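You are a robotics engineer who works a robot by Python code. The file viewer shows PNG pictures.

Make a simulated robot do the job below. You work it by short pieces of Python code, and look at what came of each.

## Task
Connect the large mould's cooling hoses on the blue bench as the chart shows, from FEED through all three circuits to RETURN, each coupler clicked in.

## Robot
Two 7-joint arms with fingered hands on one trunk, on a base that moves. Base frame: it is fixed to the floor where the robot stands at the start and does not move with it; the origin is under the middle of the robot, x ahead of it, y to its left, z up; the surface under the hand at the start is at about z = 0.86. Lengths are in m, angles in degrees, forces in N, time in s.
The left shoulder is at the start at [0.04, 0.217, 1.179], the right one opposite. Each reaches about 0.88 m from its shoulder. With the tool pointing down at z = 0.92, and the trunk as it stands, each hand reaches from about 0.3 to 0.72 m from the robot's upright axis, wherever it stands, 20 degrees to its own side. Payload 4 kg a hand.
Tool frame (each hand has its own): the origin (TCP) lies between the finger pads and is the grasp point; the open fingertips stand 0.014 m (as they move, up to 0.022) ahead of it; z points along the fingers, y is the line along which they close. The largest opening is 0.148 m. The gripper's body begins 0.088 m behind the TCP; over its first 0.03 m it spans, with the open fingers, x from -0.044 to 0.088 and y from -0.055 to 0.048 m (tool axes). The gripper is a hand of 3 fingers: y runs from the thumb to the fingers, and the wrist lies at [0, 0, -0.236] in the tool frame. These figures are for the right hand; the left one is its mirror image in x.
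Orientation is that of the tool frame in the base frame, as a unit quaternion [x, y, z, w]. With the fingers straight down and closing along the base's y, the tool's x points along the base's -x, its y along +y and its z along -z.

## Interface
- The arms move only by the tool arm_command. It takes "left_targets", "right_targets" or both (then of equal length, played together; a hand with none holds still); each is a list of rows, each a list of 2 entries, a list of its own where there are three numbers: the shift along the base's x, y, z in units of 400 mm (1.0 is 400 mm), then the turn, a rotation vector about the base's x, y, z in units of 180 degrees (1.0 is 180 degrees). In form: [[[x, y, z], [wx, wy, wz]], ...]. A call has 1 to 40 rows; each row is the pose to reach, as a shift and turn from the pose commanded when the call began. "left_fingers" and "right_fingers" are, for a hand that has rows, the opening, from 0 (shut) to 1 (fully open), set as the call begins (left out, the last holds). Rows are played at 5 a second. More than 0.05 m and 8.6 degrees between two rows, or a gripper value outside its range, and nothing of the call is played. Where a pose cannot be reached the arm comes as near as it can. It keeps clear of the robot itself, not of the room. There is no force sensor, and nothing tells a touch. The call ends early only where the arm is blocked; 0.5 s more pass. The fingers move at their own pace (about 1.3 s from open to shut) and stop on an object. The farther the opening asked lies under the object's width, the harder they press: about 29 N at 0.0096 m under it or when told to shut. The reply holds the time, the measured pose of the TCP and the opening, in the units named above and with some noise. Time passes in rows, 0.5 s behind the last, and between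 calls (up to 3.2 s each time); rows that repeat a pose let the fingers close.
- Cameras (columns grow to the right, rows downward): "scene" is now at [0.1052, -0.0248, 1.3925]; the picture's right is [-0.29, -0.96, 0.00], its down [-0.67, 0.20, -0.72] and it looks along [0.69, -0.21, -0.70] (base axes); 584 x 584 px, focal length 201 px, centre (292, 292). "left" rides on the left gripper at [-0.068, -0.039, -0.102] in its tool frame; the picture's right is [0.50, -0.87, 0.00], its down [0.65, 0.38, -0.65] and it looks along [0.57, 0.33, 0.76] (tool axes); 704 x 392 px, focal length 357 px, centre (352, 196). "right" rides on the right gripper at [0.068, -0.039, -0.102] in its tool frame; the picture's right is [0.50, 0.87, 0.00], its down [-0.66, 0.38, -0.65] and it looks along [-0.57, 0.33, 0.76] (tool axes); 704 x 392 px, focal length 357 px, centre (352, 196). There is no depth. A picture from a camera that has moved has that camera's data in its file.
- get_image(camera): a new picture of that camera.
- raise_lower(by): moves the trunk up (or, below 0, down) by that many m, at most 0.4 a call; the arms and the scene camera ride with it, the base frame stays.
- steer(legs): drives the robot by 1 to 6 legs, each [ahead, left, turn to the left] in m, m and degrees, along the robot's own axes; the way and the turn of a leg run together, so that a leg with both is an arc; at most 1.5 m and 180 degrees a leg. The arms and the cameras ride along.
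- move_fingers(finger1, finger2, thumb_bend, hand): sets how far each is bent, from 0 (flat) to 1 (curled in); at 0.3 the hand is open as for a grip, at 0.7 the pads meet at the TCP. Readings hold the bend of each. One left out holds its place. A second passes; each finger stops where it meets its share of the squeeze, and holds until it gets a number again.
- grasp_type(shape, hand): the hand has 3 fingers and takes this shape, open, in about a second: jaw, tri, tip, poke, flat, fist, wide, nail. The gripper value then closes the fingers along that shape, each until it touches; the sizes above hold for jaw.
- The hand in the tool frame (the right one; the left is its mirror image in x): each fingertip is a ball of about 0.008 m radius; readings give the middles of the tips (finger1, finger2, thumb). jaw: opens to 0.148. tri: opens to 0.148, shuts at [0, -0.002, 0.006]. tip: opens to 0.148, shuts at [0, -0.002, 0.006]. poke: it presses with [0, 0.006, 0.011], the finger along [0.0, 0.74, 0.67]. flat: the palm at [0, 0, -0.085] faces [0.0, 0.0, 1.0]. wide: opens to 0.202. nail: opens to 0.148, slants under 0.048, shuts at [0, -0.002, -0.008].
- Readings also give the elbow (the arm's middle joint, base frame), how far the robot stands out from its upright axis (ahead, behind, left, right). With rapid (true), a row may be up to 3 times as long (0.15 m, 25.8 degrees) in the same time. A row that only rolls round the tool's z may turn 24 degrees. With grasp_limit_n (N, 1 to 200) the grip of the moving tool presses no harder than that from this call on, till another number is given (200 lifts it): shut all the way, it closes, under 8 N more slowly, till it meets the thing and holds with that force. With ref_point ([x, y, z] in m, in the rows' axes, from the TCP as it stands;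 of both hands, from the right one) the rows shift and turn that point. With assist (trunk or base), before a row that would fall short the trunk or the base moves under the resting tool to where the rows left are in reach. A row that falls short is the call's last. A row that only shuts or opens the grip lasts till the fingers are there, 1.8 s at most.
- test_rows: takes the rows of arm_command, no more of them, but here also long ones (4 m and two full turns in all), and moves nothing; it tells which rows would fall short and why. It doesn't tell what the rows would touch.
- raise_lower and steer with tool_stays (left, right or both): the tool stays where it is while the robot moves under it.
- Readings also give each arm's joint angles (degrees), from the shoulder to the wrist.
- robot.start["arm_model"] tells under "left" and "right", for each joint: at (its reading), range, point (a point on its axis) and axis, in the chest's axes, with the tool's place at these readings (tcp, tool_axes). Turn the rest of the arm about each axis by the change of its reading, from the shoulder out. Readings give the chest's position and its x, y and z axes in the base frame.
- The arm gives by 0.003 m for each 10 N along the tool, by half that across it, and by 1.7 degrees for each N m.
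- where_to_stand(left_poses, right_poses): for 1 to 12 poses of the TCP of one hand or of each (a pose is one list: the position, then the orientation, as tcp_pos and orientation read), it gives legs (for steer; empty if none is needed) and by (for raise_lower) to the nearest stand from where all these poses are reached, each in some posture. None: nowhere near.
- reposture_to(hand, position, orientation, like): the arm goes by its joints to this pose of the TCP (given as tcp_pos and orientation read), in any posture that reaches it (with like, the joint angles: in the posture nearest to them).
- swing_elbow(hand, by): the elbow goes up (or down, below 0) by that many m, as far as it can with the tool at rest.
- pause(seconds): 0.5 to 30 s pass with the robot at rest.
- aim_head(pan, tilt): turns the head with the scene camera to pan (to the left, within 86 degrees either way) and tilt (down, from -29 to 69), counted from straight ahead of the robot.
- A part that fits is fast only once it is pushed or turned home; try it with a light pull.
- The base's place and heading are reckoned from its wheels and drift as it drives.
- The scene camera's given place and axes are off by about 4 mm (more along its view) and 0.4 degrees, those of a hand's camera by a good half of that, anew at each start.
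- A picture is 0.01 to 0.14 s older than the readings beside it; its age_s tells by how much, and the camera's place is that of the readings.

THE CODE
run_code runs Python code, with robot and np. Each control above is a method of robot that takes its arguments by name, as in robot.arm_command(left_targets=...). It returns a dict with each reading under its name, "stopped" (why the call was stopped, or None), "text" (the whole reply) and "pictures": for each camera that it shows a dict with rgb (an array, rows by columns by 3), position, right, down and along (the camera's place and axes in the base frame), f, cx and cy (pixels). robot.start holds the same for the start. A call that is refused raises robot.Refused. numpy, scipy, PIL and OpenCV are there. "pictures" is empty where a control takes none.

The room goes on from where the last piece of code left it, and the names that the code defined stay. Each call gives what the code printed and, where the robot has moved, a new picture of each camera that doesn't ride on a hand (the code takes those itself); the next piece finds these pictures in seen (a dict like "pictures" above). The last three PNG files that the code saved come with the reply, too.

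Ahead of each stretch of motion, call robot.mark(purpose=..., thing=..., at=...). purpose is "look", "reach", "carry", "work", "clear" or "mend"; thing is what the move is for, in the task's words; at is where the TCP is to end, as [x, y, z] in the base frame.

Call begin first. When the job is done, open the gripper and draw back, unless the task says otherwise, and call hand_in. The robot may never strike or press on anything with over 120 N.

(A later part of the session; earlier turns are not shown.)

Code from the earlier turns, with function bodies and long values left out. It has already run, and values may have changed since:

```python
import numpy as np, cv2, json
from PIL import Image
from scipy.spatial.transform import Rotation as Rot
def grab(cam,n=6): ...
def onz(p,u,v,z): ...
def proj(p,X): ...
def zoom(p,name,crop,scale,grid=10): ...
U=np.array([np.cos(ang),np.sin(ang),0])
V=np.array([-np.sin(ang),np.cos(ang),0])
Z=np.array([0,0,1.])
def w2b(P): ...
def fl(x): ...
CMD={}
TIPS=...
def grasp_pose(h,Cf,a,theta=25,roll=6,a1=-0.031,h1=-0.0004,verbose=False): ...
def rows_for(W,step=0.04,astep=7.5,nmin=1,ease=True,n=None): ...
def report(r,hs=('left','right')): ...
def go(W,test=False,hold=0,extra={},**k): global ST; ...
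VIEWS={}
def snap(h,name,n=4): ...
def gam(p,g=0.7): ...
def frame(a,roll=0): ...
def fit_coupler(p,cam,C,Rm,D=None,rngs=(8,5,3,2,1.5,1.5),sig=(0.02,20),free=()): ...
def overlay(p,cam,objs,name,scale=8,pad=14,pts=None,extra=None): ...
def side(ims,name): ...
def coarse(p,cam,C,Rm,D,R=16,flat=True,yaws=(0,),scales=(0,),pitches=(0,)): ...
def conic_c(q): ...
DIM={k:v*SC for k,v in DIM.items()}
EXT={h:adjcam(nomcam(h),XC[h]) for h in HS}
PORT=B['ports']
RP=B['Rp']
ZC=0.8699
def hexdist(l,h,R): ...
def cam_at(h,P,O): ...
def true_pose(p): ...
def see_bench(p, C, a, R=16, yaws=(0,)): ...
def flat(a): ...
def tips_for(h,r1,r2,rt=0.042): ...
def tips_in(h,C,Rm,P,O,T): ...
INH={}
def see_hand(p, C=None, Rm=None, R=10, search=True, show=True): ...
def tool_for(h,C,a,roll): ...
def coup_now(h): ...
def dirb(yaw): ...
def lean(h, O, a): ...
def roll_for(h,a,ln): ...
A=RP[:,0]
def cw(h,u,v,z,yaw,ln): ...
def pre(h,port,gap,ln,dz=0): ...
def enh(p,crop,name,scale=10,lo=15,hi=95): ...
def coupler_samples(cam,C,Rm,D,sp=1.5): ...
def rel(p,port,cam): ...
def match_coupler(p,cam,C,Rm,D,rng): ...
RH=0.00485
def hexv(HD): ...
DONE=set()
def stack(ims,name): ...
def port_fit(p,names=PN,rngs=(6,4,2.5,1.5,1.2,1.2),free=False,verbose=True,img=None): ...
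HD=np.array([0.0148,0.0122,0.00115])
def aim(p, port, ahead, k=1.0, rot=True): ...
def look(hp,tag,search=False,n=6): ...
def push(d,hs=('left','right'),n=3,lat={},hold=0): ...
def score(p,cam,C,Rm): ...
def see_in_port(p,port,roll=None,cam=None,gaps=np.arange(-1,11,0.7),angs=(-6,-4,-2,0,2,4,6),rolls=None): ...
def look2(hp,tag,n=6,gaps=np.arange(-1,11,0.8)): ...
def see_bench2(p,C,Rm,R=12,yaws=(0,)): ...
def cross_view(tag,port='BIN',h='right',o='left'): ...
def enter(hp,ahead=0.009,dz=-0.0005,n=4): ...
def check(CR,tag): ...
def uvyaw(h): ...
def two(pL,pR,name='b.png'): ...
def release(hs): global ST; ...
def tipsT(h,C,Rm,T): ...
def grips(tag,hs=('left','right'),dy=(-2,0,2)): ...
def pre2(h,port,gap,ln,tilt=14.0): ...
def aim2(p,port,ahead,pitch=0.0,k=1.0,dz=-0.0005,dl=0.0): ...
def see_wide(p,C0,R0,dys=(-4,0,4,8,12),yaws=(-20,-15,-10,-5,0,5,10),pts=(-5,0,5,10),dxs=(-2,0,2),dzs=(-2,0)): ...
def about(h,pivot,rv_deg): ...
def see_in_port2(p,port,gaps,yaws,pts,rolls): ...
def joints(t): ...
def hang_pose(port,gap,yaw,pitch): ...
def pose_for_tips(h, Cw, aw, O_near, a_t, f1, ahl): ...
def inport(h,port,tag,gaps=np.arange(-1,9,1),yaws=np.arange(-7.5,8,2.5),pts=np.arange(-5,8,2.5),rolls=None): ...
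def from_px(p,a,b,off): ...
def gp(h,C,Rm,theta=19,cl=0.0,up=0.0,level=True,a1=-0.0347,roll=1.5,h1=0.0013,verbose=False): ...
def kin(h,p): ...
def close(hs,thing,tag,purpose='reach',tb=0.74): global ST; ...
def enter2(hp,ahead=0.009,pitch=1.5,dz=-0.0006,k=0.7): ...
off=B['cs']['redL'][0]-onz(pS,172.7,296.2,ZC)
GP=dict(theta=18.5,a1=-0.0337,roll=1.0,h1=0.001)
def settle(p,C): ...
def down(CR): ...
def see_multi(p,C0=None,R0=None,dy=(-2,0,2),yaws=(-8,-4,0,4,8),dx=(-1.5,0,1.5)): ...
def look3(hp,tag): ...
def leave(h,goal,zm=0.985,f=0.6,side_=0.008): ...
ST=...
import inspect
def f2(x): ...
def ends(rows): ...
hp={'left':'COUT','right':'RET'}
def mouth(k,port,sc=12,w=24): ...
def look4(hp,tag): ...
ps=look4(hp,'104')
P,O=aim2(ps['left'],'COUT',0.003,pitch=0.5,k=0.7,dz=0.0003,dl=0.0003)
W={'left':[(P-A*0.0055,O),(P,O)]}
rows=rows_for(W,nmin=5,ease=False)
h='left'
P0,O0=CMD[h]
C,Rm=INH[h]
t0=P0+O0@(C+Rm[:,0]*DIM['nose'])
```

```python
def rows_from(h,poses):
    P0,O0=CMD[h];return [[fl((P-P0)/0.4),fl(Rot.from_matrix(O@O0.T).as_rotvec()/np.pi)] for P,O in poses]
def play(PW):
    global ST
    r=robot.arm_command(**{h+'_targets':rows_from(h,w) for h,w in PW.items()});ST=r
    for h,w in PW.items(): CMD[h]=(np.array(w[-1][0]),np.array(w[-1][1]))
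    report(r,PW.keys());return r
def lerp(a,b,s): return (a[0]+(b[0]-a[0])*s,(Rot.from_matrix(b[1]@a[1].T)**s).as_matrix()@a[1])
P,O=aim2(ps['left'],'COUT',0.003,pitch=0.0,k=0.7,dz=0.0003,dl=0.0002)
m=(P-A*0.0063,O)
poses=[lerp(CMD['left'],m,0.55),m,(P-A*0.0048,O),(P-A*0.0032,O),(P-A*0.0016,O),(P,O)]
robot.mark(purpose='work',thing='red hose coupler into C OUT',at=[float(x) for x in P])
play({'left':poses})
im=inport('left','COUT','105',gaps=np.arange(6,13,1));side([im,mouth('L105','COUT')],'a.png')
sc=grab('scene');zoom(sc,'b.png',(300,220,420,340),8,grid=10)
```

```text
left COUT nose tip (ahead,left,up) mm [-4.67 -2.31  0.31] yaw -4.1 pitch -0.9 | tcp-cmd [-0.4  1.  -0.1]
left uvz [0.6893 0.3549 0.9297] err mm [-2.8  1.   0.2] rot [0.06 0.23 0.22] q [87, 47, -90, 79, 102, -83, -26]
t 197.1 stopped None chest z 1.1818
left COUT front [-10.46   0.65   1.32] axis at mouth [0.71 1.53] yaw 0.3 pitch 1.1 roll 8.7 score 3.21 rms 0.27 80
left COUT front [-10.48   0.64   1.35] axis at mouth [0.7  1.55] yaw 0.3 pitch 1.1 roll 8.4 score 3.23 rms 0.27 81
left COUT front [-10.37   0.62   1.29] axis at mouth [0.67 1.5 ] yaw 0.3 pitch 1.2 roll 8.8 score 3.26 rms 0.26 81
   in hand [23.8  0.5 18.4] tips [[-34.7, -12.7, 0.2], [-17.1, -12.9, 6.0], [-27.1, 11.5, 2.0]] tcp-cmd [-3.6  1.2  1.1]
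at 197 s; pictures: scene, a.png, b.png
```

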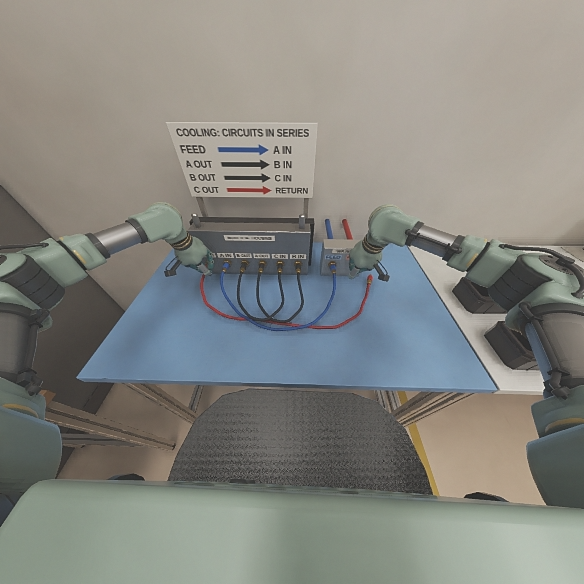

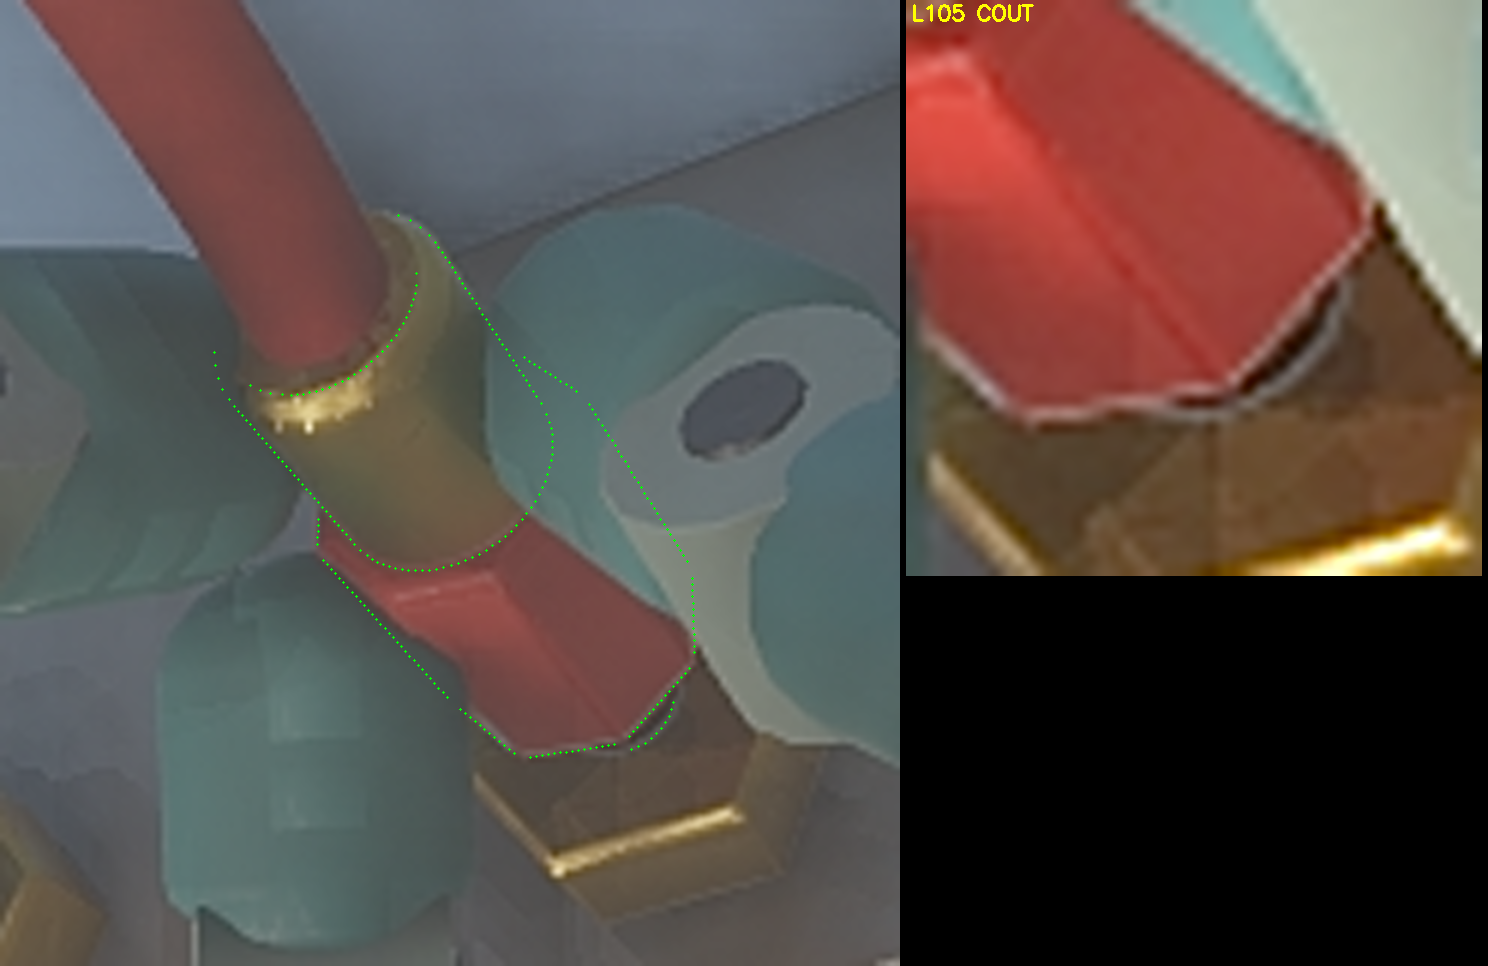

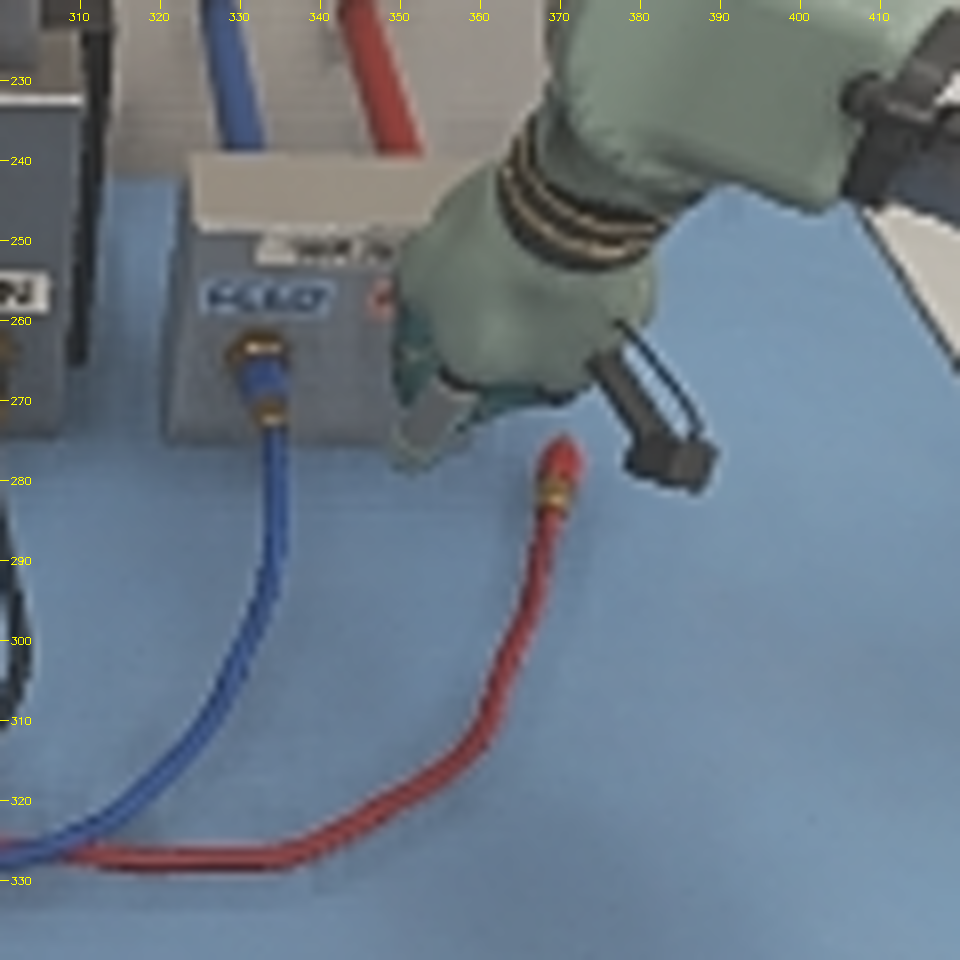

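```python
robot.mark(purpose='work',thing='red hose coupler into C OUT',at=[float(x) for x in CMD['left'][0]+A*0.0055])
push(0.0055,['left'],n=3,lat={'left':(-0.2,-0.2)})
im=inport('left','COUT','106',gaps=np.arange(3,12,1));side([im,mouth('L106','COUT')],'a.png')
```

```text
3 rows
left uvz [0.6931 0.3554 0.9304] err mm [-4.5  1.7  1.1] rot [0.04 0.34 0.22] q [87, 46, -90, 77, 102, -83, -27]
t 198.0 stopped None chest z 1.1809
left COUT front [-4.64  0.08  0.37] axis at mouth [0.12 0.54] yaw 0.6 pitch 2.1 roll 9.8 score 3.24 rms 0.27 81
left COUT front [-5.09  0.18  0.6 ] axis at mouth [0.22 0.77] yaw 0.4 pitch 1.9 roll 9.7 score 3.24 rms 0.3 84
left COUT front [-4.99  0.14  0.56] axis at mouth [0.18 0.73] yaw 0.4 pitch 2.0 roll 9.7 score 3.26 rms 0.28 83
   in hand [24.4  0.8 18.9] tips [[-35.4, -12.4, 1.0], [-18.4, -12.9, 6.6], [-27.7, 11.8, 2.7]] tcp-cmd [-4.4  1.2  0.9]
at 198 s; pictures: scene, a.png
```

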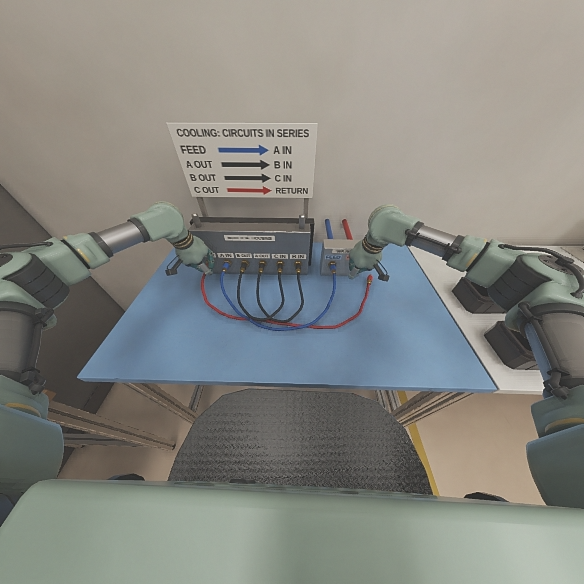

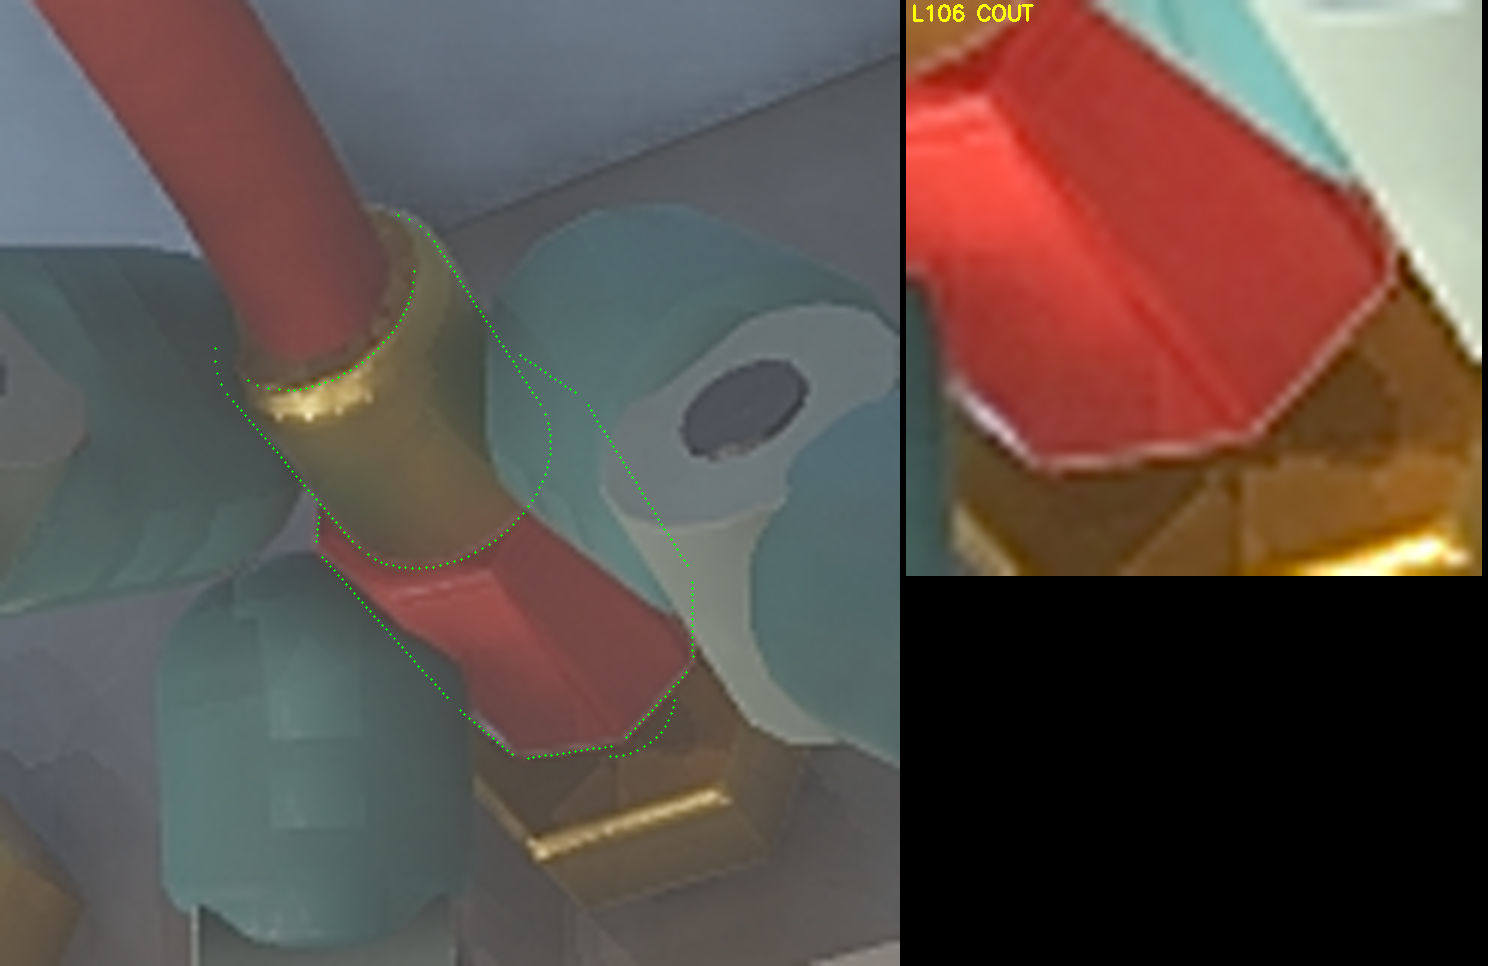

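```python
robot.mark(purpose='work',thing='red hose coupler: click into C OUT',at=[float(x) for x in CMD['left'][0]+A*0.0098])
push(0.0098,['left'],n=4,lat={'left':(-0.2,0.7)})
im=inport('left','COUT','107',gaps=np.arange(-2,7,1));side([im,mouth('L107','COUT'),mouth('L94','AIN')],'a.png')
```

```text
4 rows
left uvz [0.699  0.3552 0.9309] err mm [-8.4  1.7  0.9] rot [0.18 0.74 0.36] q [87, 44, -89, 74, 103, -84, -29]
t 199.1 stopped None chest z 1.1816
left COUT front [0.63 0.3  0.55] axis at mouth [0.3  0.55] yaw -0.5 pitch 0.5 roll 11.4 score 3.13 rms 0.33 70
left COUT front [-0.19  0.58  1.09] axis at mouth [0.58 1.09] yaw -0.4 pitch 0.9 roll 10.5 score 3.19 rms 0.29 83
left COUT front [-0.73  0.73  1.36] axis at mouth [0.72 1.37] yaw -0.4 pitch 0.8 roll 10.2 score 3.19 rms 0.26 83
   in hand [22.7  0.7 17.8] tips [[-34.0, -11.8, -0.1], [-16.4, -13.0, 5.9], [-26.0, 11.4, 1.7]] tcp-cmd [-7.9  1.9  0.7]
at 199 s; pictures: scene
```

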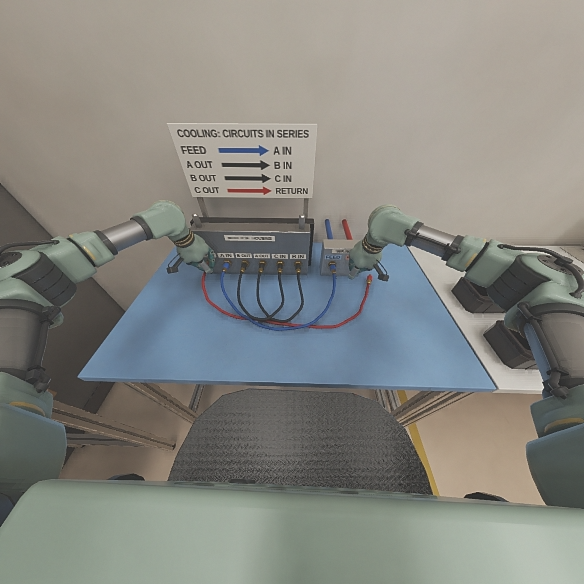

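View a.png

```text
The path a.png is not an absolute path, it should start with `/`. Maybe you meant /a.png?
```

```python
side([im,mouth('L107','COUT',sc=8,w=40),mouth('L94','AIN',sc=8,w=40)],'d.png')
def axial(k,port):
    q=VIEWS[k];C,Rm=q['cw'];d=RP.T@(C-PORT[port]);ray=RP.T@(C-q['camw']['position']);t=-(d[1:]@ray[1:])/(ray[1:]@ray[1:]);return ((d+t*ray)*1e3).round(2)
for k,port in (('L83','BOUT'),('L84','BOUT'),('L85','BOUT'),('L91','AIN'),('L94','AIN'),('L95','AIN'),('R91','FEED'),('R92','FEED'),('R93','FEED'),('L105','COUT'),('L106','COUT'),('L107','COUT')):
    q=VIEWS[k];print(k,port,axial(k,port),'lag',(w2b(np.array(q['st'][q['cam']+'_tcp_pos'])-q['cmd'][0])*1e3).round(1) if q['cam']+'_tcp_pos' in q['st'] else [kk for kk in q['st'] if 'left' in kk])
```

```text
L83 BOUT [-5.46  0.1  -0.04] lag [-2.9 -1.  -0.9]
L84 BOUT [ 0.79  0.   -0.  ] lag [-6.8 -1.4 -0.5]
L85 BOUT [ 0.85  0.13 -0.06] lag [ 3.2 -1.4  0.5]
L91 AIN [-5.33  0.22 -0.1 ] lag [-2.1 -1.  -1.2]
L94 AIN [ 2.15  0.   -0.  ] lag [-6.   0.3 -1. ]
L95 AIN [ 2.3   0.08 -0.04] lag [ 3.9 -1.2 -0.9]
R91 FEED [-4.64 -0.12 -0.06] lag [-3.3  0.9 -0.4]
R92 FEED [ 1.67 -0.04 -0.02] lag [-5.9  1.   0.3]
R93 FEED [1.64 0.03 0.02] lag [ 3.5  1.  -0.7]
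L105 COUT [-8.21  0.06 -0.02] lag [-2.8  1.   0.2]
L106 COUT [-4.13 -0.08  0.03] lag [-4.5  1.7  1.1]
L107 COUT [ 1.54  0.13 -0.05] lag [-8.4  1.7  0.9]
at 199 s; pictures: none, as the robot has not moved
```

```python
robot.mark(purpose='work',thing='red hose coupler in C OUT: light pull',at=[float(x) for x in CMD['left'][0]-A*0.0125])
push(-0.0125,['left'],n=3,lat={'left':(0.5,0)})
im=inport('left','COUT','108',gaps=np.arange(-2,7,1));print(axial('L108','COUT'))
side([im,mouth('L107','COUT',sc=8,w=40),mouth('L108','COUT',sc=8,w=40)],'/tmp/e.png');side([im,mouth('L107','COUT',sc=8,w=40),mouth('L108','COUT',sc=8,w=40)],'a.png')
import os;print(os.getcwd())
print(GP)
```

```text
3 rows
left uvz [0.6986 0.3539 0.9297] err mm [ 3.7 -0.1 -0.3] rot [ 0.14 -0.01 -0.  ] q [87, 46, -89, 77, 102, -83, -27]
t 200.2 stopped None chest z 1.1814
left COUT front [0.31 0.13 0.75] axis at mouth [0.13 0.74] yaw 0.4 pitch 1.6 roll 11.9 score 3.35 rms 0.28 87
left COUT front [0.32 0.13 0.75] axis at mouth [0.13 0.74] yaw 0.4 pitch 1.6 roll 11.9 score 3.35 rms 0.28 87
left COUT front [0.19 0.17 0.81] axis at mouth [0.16 0.8 ] yaw 0.4 pitch 1.5 roll 12.0 score 3.37 rms 0.28 87
   in hand [24.5  0.4 19. ] tips [[-35.8, -12.3, 0.6], [-17.9, -13.2, 7.2], [-27.8, 11.5, 2.4]] tcp-cmd [3.4 0.5 0.4]
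[ 1.43 -0.15  0.06]
/workdir/runs/start0
{'theta': 18.5, 'a1': -0.034, 'roll': 1.0, 'h1': 0.001}
at 200 s; pictures: scene
```

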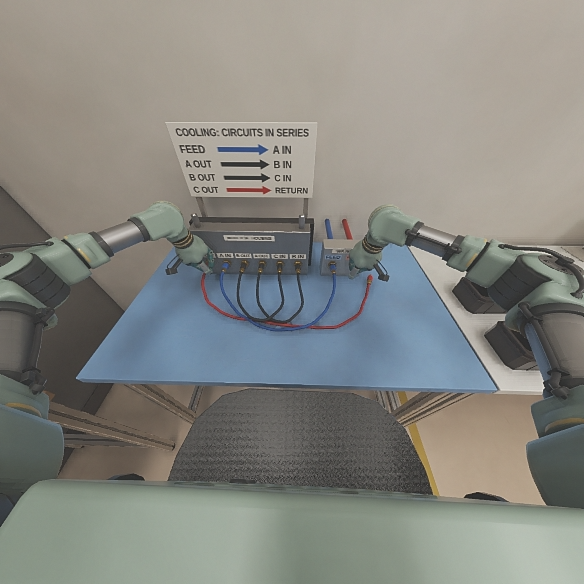

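View /workdir/runs/start0/a.png

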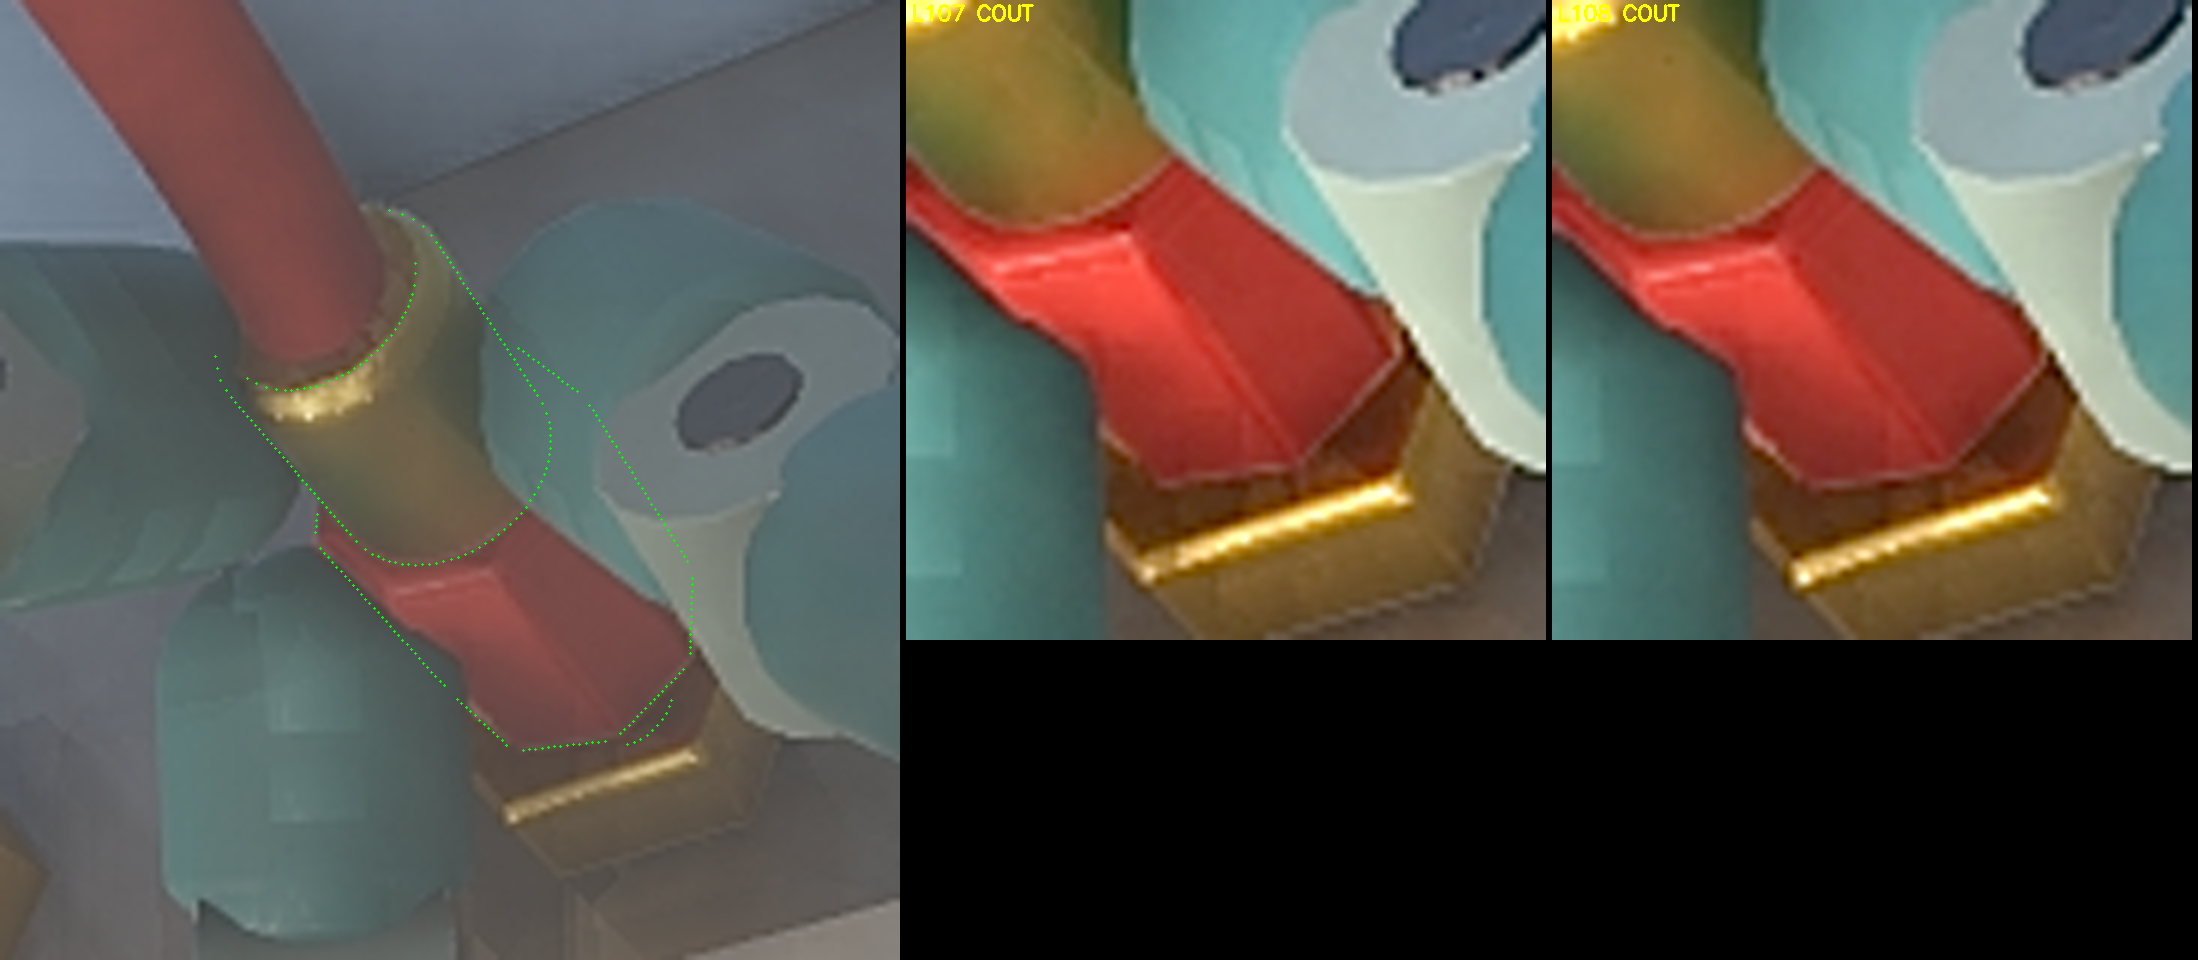

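```python
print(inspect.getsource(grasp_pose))
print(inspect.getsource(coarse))
print(os.listdir('.'))
sc=grab('scene',8);zoom(sc,'f.png',(335,245,405,315),13,grid=5)
pr=snap('right','R108',6);Image.fromarray(cv2.resize(gam(pr)['rgb'].astype(np.uint8),None,fx=2,fy=2)).save('g.png')
print(ST['right_bend'],ST['right_fingertips'])
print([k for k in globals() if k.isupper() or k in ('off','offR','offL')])
```

```text
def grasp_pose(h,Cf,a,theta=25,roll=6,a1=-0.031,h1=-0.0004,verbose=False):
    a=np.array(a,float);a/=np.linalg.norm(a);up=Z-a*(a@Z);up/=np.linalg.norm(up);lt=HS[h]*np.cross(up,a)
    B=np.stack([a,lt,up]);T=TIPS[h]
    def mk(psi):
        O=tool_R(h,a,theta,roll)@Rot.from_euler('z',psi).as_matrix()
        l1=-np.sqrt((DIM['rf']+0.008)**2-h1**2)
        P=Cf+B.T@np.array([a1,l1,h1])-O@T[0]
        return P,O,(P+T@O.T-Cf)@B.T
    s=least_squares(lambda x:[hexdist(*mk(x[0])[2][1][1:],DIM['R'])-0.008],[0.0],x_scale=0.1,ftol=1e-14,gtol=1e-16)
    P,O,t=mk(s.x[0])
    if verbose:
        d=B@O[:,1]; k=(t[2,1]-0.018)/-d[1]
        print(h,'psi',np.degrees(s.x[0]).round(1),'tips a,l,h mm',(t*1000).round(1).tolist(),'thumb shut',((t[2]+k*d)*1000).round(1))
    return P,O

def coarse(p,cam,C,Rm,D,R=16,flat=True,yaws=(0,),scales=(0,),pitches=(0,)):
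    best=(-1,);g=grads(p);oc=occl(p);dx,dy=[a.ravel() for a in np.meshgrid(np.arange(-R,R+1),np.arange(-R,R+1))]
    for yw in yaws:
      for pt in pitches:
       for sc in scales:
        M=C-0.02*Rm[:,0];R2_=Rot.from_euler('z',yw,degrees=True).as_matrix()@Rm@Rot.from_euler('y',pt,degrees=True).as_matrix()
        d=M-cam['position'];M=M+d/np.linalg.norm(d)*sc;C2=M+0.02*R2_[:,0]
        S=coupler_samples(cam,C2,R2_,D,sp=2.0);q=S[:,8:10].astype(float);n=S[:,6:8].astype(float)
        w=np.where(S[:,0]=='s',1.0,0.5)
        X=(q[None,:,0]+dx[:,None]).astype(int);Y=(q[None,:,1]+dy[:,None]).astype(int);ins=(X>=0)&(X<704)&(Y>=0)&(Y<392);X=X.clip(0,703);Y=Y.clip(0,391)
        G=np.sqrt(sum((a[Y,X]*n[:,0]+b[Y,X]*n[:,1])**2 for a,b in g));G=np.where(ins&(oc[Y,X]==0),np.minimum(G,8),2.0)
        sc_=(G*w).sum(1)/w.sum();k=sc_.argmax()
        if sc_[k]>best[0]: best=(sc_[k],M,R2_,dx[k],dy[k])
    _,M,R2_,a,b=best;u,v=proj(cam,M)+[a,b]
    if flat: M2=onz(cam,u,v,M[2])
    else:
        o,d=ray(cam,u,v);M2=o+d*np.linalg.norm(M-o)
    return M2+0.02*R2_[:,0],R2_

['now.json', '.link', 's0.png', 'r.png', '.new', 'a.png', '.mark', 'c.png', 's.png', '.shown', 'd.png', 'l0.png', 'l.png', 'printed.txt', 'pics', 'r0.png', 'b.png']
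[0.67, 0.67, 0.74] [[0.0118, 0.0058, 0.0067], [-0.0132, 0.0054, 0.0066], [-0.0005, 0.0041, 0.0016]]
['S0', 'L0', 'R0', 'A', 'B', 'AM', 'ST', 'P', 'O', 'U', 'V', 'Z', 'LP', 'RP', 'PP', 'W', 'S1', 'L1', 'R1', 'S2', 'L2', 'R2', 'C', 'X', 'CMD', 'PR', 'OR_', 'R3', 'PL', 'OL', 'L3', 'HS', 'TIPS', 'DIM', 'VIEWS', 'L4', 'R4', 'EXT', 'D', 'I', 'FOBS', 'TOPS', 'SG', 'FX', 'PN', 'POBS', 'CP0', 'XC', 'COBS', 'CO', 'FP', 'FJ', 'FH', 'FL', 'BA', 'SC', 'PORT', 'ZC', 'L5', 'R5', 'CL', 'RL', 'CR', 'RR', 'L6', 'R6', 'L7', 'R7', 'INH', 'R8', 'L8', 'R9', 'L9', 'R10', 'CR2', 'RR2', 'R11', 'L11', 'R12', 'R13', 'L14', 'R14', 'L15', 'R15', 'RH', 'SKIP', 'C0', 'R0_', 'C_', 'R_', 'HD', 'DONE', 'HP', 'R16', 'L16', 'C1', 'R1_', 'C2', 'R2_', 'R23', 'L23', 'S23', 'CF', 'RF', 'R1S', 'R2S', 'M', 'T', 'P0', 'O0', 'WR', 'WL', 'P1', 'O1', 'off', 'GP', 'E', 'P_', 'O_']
at 200 s; pictures: f.png, g.png
```

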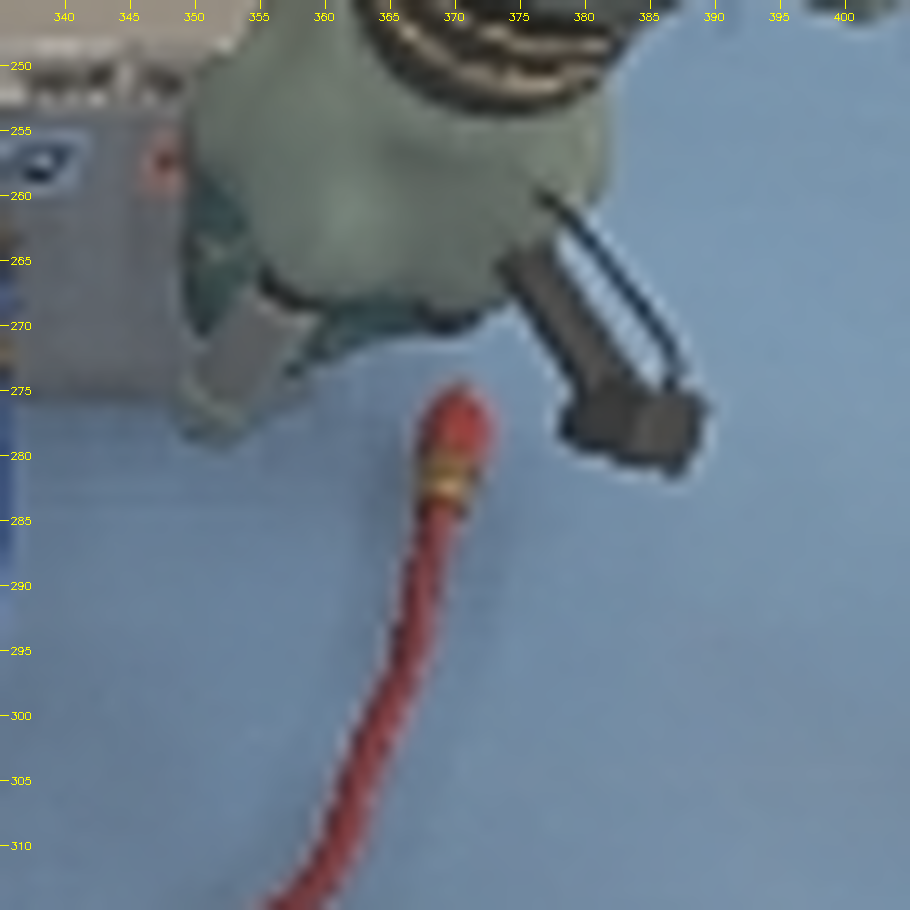

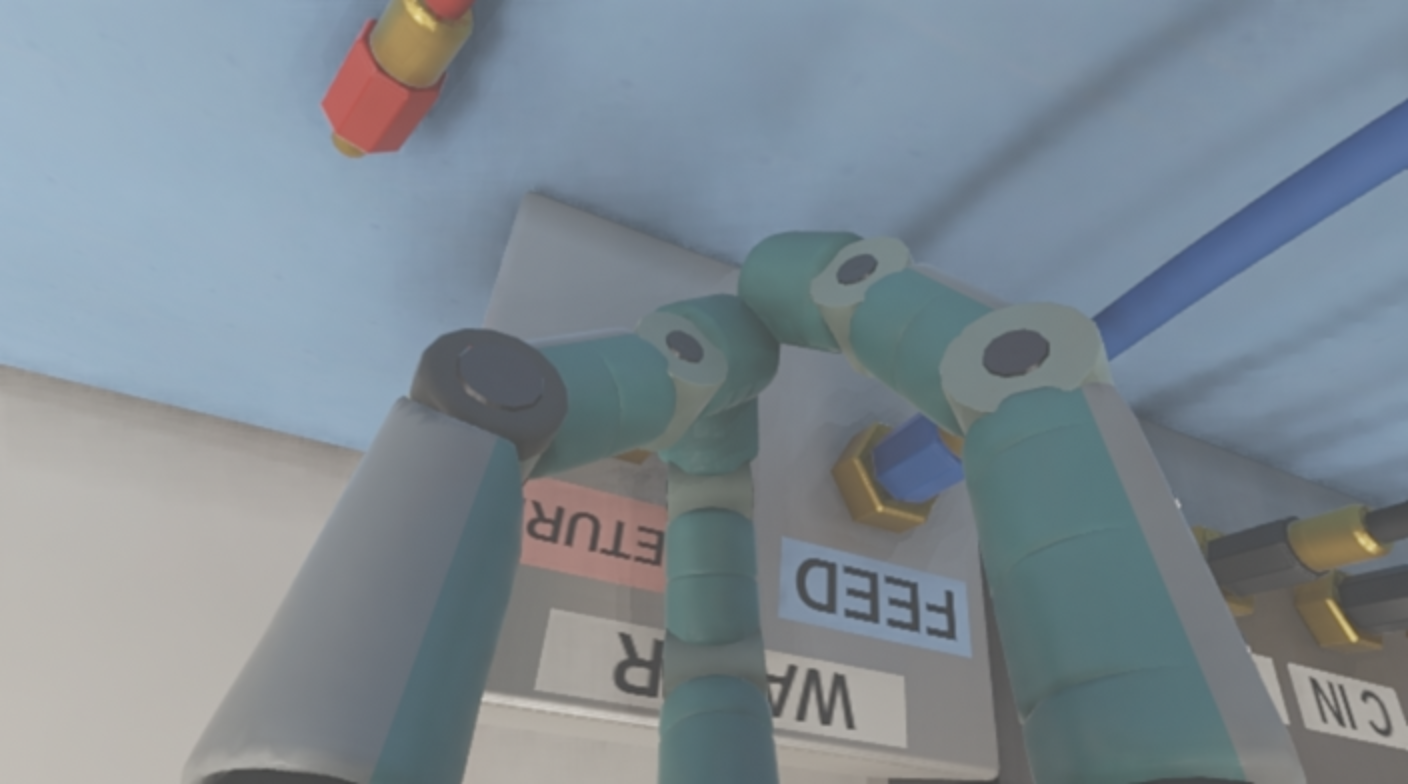

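```python
Pt,Ot=true_pose(pr);cam=cam_at('right',pr['cmd'][0],Ot)
F=onz(cam,180,61,ZC);E_=onz(cam,221,3,ZC);ax=flat(F-E_);print(w2b(F),w2b(E_),np.linalg.norm(F-E_),np.degrees(np.arctan2(ax@V,ax@U)))
best=[]
for ro in (0,15,30,45):
    R0_=frame(ax)@Rot.from_euler('x',ro,degrees=True).as_matrix()
    C,Rm=coarse(pr,cam,F,R0_,DIM,8,yaws=(-6,-3,0,3,6))
    C,Rm,D,I=fit_coupler(pr,cam,C,Rm,rngs=(4,3,2,1.5,1.5),sig=(0.005,[15,4,8]));best.append((score(pr,cam,C,Rm),C,Rm,I));print(ro,round(best[-1][0],2),w2b(C),w2b(Rm[:,0]),np.degrees(np.arcsin(Rm[2,1])).round(1),I['n'],round(I['rms'],2))
_,C,Rm,I=max(best,key=lambda t:t[0]);Cb,Rb=C,Rm
side([overlay(pr,cam,[(C,Rm,DIM)],None,8,pad=25)],'h.png')
print('manifold corner',w2b(onz(cam,264,96,0.8608)))
for a in ((370.3,276),(369.2,283),(367.8,290),(365.5,298),(361,310)): print(w2b(onz(sc,*a,ZC)+off))
P,O=gp('right',Cb,Rb,cl=0.0007,verbose=True,**GP);print(w2b(P),w2b(O[:,0]),w2b(O[:,1]),w2b(O[:,2]))
print(TIPS)
```

```text
[ 0.7313 -0.2544  0.8699] [ 0.6911 -0.2394  0.8699] 0.04293870139259501 -20.395209269030786
0 4.48 [ 0.728  -0.2529  0.8717] [ 0.946  -0.3241 -0.0044] -0.0 168 0.27
15 4.48 [ 0.728  -0.2529  0.8717] [ 0.946  -0.324  -0.0046] 0.0 168 0.27
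30 4.46 [ 0.728  -0.2529  0.8717] [ 0.946  -0.3241 -0.0044] 45.0 168 0.27
45 4.48 [ 0.728  -0.2529  0.8717] [ 0.946  -0.3241 -0.0045] 45.0 168 0.27
manifold corner [ 0.7437 -0.2128  0.8608]
[ 0.7357 -0.2596  0.8699]
[ 0.696  -0.246   0.8699]
[ 0.659  -0.2322  0.8699]
[ 0.6195 -0.2152  0.8699]
[ 0.5654 -0.1883  0.8699]
right psi 0.5 tips a,l,h mm [[-34.0, -15.3, 1.0], [-17.6, -16.6, 6.5], [-27.3, 28.0, 2.5]] thumb shut [-27.3  18.    2.7]
[ 0.7044 -0.2326  0.8807] [-0.8927  0.3201 -0.3171] [0.3311 0.9434 0.02  ] [ 0.3055 -0.0872 -0.9482]
{'left': array([[-0.0074,  0.0043,  0.006 ],
       [ 0.01  ,  0.0057,  0.006 ],
       [ 0.    , -0.039 ,  0.006 ]]), 'right': array([[ 0.0074,  0.0043,  0.006 ],
       [-0.01  ,  0.0057,  0.006 ],
       [ 0.    , -0.039 ,  0.006 ]])}
at 200 s; pictures: h.png
```

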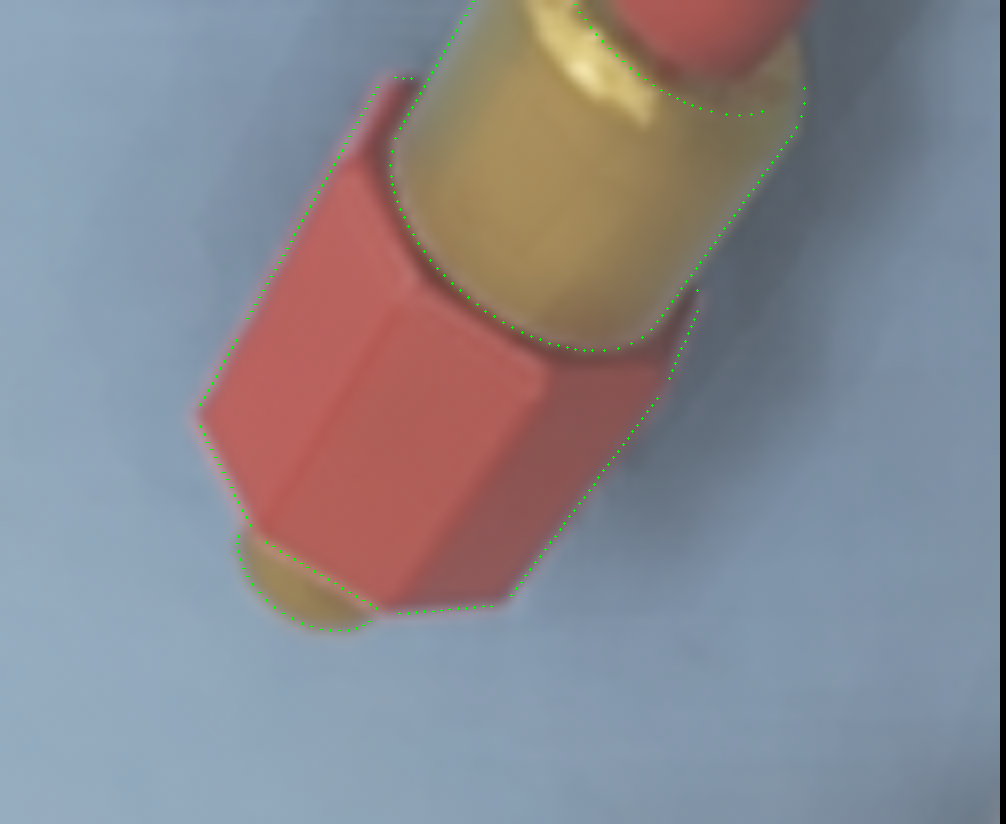

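```python
o=cam['position'];Cb=o+(Cb-o)*(ZC+0.0005-o[2])/(Cb[2]-o[2]);Rb=frame(flat(Rb[:,0]));print(w2b(Cb))
def joints(h,P,O):
    out=[]
    for t in TIPS[h]:
        r=np.hypot(t[0],t[1]);e=np.array([t[0],t[1],0])/r
        if t[1]>0: e=np.array([np.sign(t[0])*0.866,0.5,0])
        pip=(np.interp(r,[0.012,0.041,0.082],[0.045,0.0605,0.067]),np.interp(r,[0.012,0.041,0.082],[-0.0405,-0.044,-0.049]))
        dip=(np.interp(r,[0.012,0.041,0.082],[0.0307,0.0497,0.0775]),np.interp(r,[0.012,0.041,0.082],[-0.0125,-0.0152,-0.0193]))
        J=[(t,0.008),(e*dip[0]+Z*dip[1],0.012),(e*pip[0]+Z*pip[1],0.0145),(e*0.038-Z*0.085,0.016)]
        for (a,ra),(b,rb) in zip(J[:-1],J[1:]):
            for s in np.linspace(0,1,6): out.append(np.r_[w2b(P+O@(a+(b-a)*s)),ra+(rb-ra)*s])
    return np.array(out)
def clear_(h,P,O):
    J=joints(h,P,O);pr_=w2b(PORT['RET'])
    d1=np.linalg.norm(np.maximum(0,np.maximum(np.array([0.7405,-0.214,0.8])-J[:,:3],J[:,:3]-np.array([0.85,-0.06,1.0]))),axis=1)-J[:,3]
    d2=np.hypot(np.maximum(0,pr_[0]-J[:,0]),np.maximum(0,np.hypot(J[:,1]-pr_[1],J[:,2]-pr_[2])-0.015))-J[:,3]
    return round(d1.min()*1e3,1),round(d2.min()*1e3,1)
def along(h,rows):
    P0,O0=CMD[h];return [(P0+np.array(sh)*0.4,Rot.from_rotvec(np.array(rv)*np.pi).as_matrix()@O0) for sh,rv in rows[h+'_targets']]
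print('usual grip',clear_('right',*gp('right',Cb,Rb,cl=0.0007,**GP)))
ab=Rb[:,0];rt=np.cross(ab,Z)
Cback=Cb-ab*0.018
WR=[gp('right',Cback,Rb,cl=0.007,up=0.030,**GP),gp('right',Cback,Rb,cl=0.005,up=0.008,**GP),gp('right',Cback,Rb,cl=0.004,up=0.0,**GP)]
rows=rows_for({'right':WR},step=0.02)
for P,O in along('right',rows): print(w2b(P),clear_('right',P,O))
Rn=Rot.from_euler('z',-4,degrees=True).as_matrix()@Rb;Cn=Cb+rt*0.021
print('after sweep',clear_('right',*gp('right',Cn,Rn,cl=0.003,**GP)),w2b(Cn))
print(ST['left_bend'],ST['left_fingertips'])
```

```text
[ 0.7294 -0.2532  0.8704]
usual grip (np.float64(-6.3), np.float64(15.2))
[ 0.6892 -0.1886  0.9306] (np.float64(10.4), np.float64(11.8))
[ 0.6907 -0.206   0.9255] (np.float64(6.8), np.float64(11.4))
[ 0.6912 -0.2182  0.9158] (np.float64(5.1), np.float64(14.2))
[ 0.6905 -0.2222  0.8989] (np.float64(5.6), np.float64(12.8))
[ 0.6899 -0.224   0.8794] (np.float64(6.3), np.float64(8.8))
after sweep (np.float64(11.8), np.float64(33.1)) [ 0.7226 -0.2731  0.8704]
[0.66, 0.66, 0.69] [[-0.0101, 0.01, 0.007], [0.0088, 0.0124, 0.0065], [-0.0001, -0.0131, 0.0078]]
at 200 s; pictures: none, as the robot has not moved
```

```python
DONE.add('COUT')
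P0,O0=CMD['left']
WL=[(P0-V*0.003+Z*0.007-U*0.002,O0),(P0-V*0.002+Z*0.028-U*0.010,O0),(P0+Z*0.055-U*0.035+V*0.008,O0),(P0+Z*0.075-U*0.07+V*0.025,O0)]
W={'left':WL,'right':WR}
rows=rows_for(W,step=0.02,nmin=9)
print(min(min(clear_('right',P,O)) for P,O in along('right',rows)),[ (w2b(P-P0)*1e3).round(0).tolist() for P,O in along('left',rows)])
print(robot.test_rows(**rows)['text'][:40])
robot.mark(purpose='clear',thing='red hose coupler in C OUT',at=[float(x) for x in WL[-1][0]])
r=robot.move_fingers(finger1=0.655,finger2=0.655,thumb_bend=0.53,hand='left');ST=r;print(r['left_bend'],r['left_fingertips']);report(r,['left'])
robot.mark(purpose='mend',thing='dropped red hose coupler',at=[float(x) for x in WR[-1][0]])
release(['right'])
go(W,step=0.02,nmin=9)
CR=check({'right':(Cb,Rb)},'109')
```

```text
5.1 [[-2.0, -3.0, 7.0], [-6.0, -3.0, 18.0], [-11.0, -2.0, 30.0], [-20.0, 2.0, 42.0], [-32.0, 7.0, 52.0], [-43.0, 11.0, 61.0], [-53.0, 17.0, 67.0], [-63.0, 21.0, 72.0], [-70.0, 25.0, 75.0]]
every row is in reach
left fingertips at
[0.65, 0.65, 0.52] [[-0.0152, 0.0085, 0.0056], [0.016, 0.0086, 0.0047], [0.001, -0.0398, 0.0055]]
left uvz [0.6941 0.3492 0.9278] err mm [-0.8 -4.8 -2.2] rot [-0.12  0.41 -0.28] q [87, 46, -89, 77, 102, -83, -27]
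t 201.6 stopped None chest z 1.1798
right [0.69, 0.68, 0.53] [[0.009, 0.0057, 0.0064], [-0.0112, 0.0061, 0.0059], [-0.0001, -0.0389, 0.0069]] None
right uvz [ 0.6881 -0.1716  0.9324] err mm [0.4 2.  0.8] rot [-0.15 -0.09  0.17] q [85, 33, -86, 83, 98, -90, -8]
t 204.0 stopped None chest z 1.1801
9 rows
left uvz [0.6242 0.3787 1.0044] err mm [-0.7 -0.3 -0.6] rot [0.08 0.23 0.11] q [96, 58, -89, 95, 110, -94, -18]
right uvz [ 0.6895 -0.2228  0.8791] err mm [-0.4  1.2 -0.3] rot [-0.08  0.26  0.14] q [82, 33, -89, 78, 94, -90, 3]
t 207.2 stopped None chest z 1.1801
right coupler [ 0.7296 -0.2545  0.8709] axis [ 0.9448 -0.3277  0.0054] n 163 rms 0.28 track mm [ 0.7  0.7 -0. ] tips [[-54.0, -21.6, -0.0], [-35.0, -21.9, 6.7], [-45.3, 23.0, 1.5]]
at 207 s; pictures: scene, a.png
```

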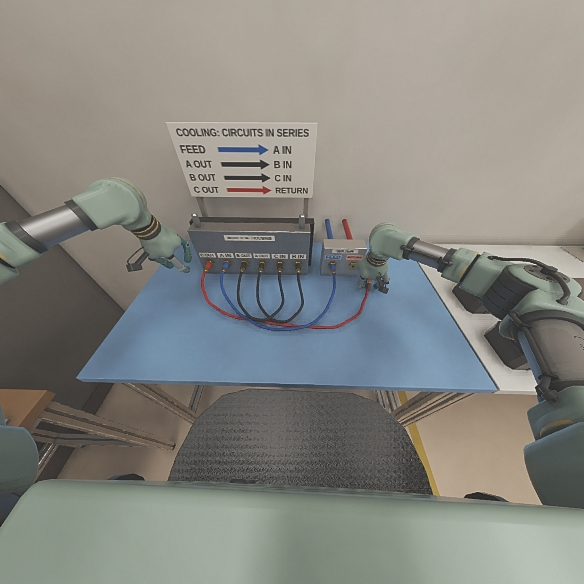

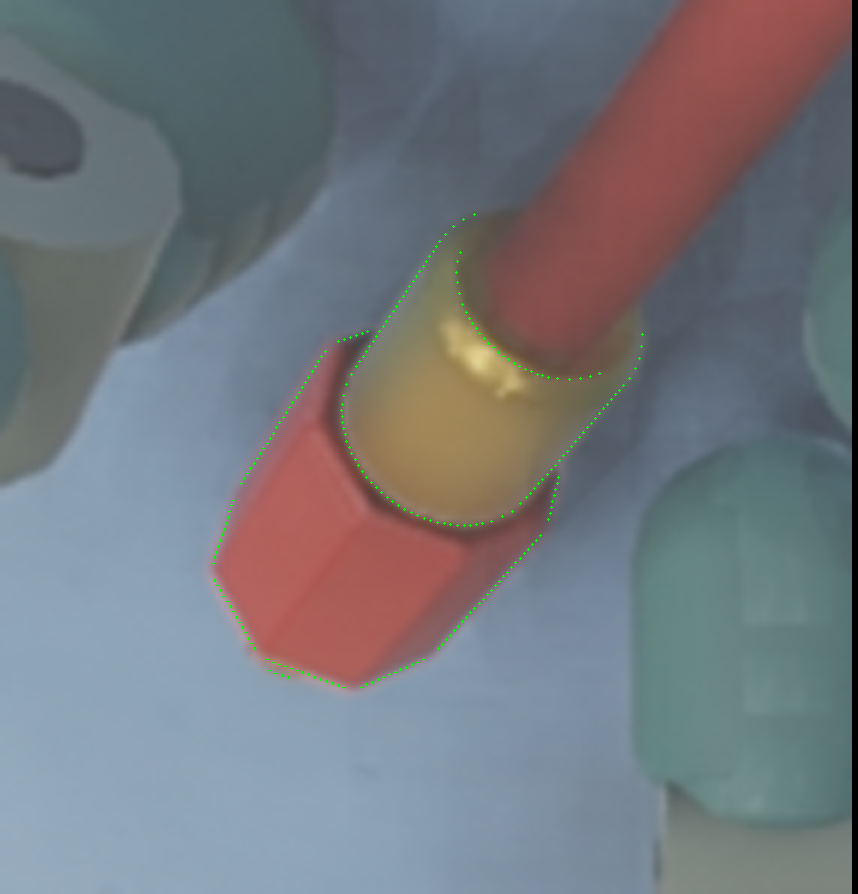

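```python
Cb,Rb=CR['right'];ab=flat(Rb[:,0]);rt=np.cross(ab,Z)
P0,O0=CMD['right'];O1=Rot.from_euler('z',-3,degrees=True).as_matrix()@O0
W={'right':[(P0+rt*0.025,O1)]}
robot.mark(purpose='mend',thing='dropped red hose coupler: slide it clear of the manifold',at=[float(x) for x in W['right'][-1][0]])
go(W,nmin=4)
Rn=Rot.from_euler('z',-3,degrees=True).as_matrix()@Rb
p=snap('right','R110',6);C,Rm,im=see_bench2(p,Cb+rt*0.018,Rn,R=14,yaws=(-9,-6,-3,0,3));side([im],'a.png');print(np.degrees(np.arcsin(Rm[2,1])))
```

```text
4 rows
right uvz [ 0.6815 -0.2462  0.8796] err mm [-0.2  1.4  0.2] rot [-0.13  0.35 -0.18] q [82, 36, -90, 80, 94, -91, 6]
t 208.4 stopped None chest z 1.1801
right coupler [ 0.7221 -0.2754  0.8699] axis [ 0.9073 -0.4204  0.0008] n 153 rms 0.31 track mm [0.2 0.9 0.1] tips [[-55.1, -13.8, 0.7], [-36.1, -14.8, 7.5], [-44.5, 30.5, 2.4]]
-0.10980113605372416
at 208 s; pictures: scene, a.png
```

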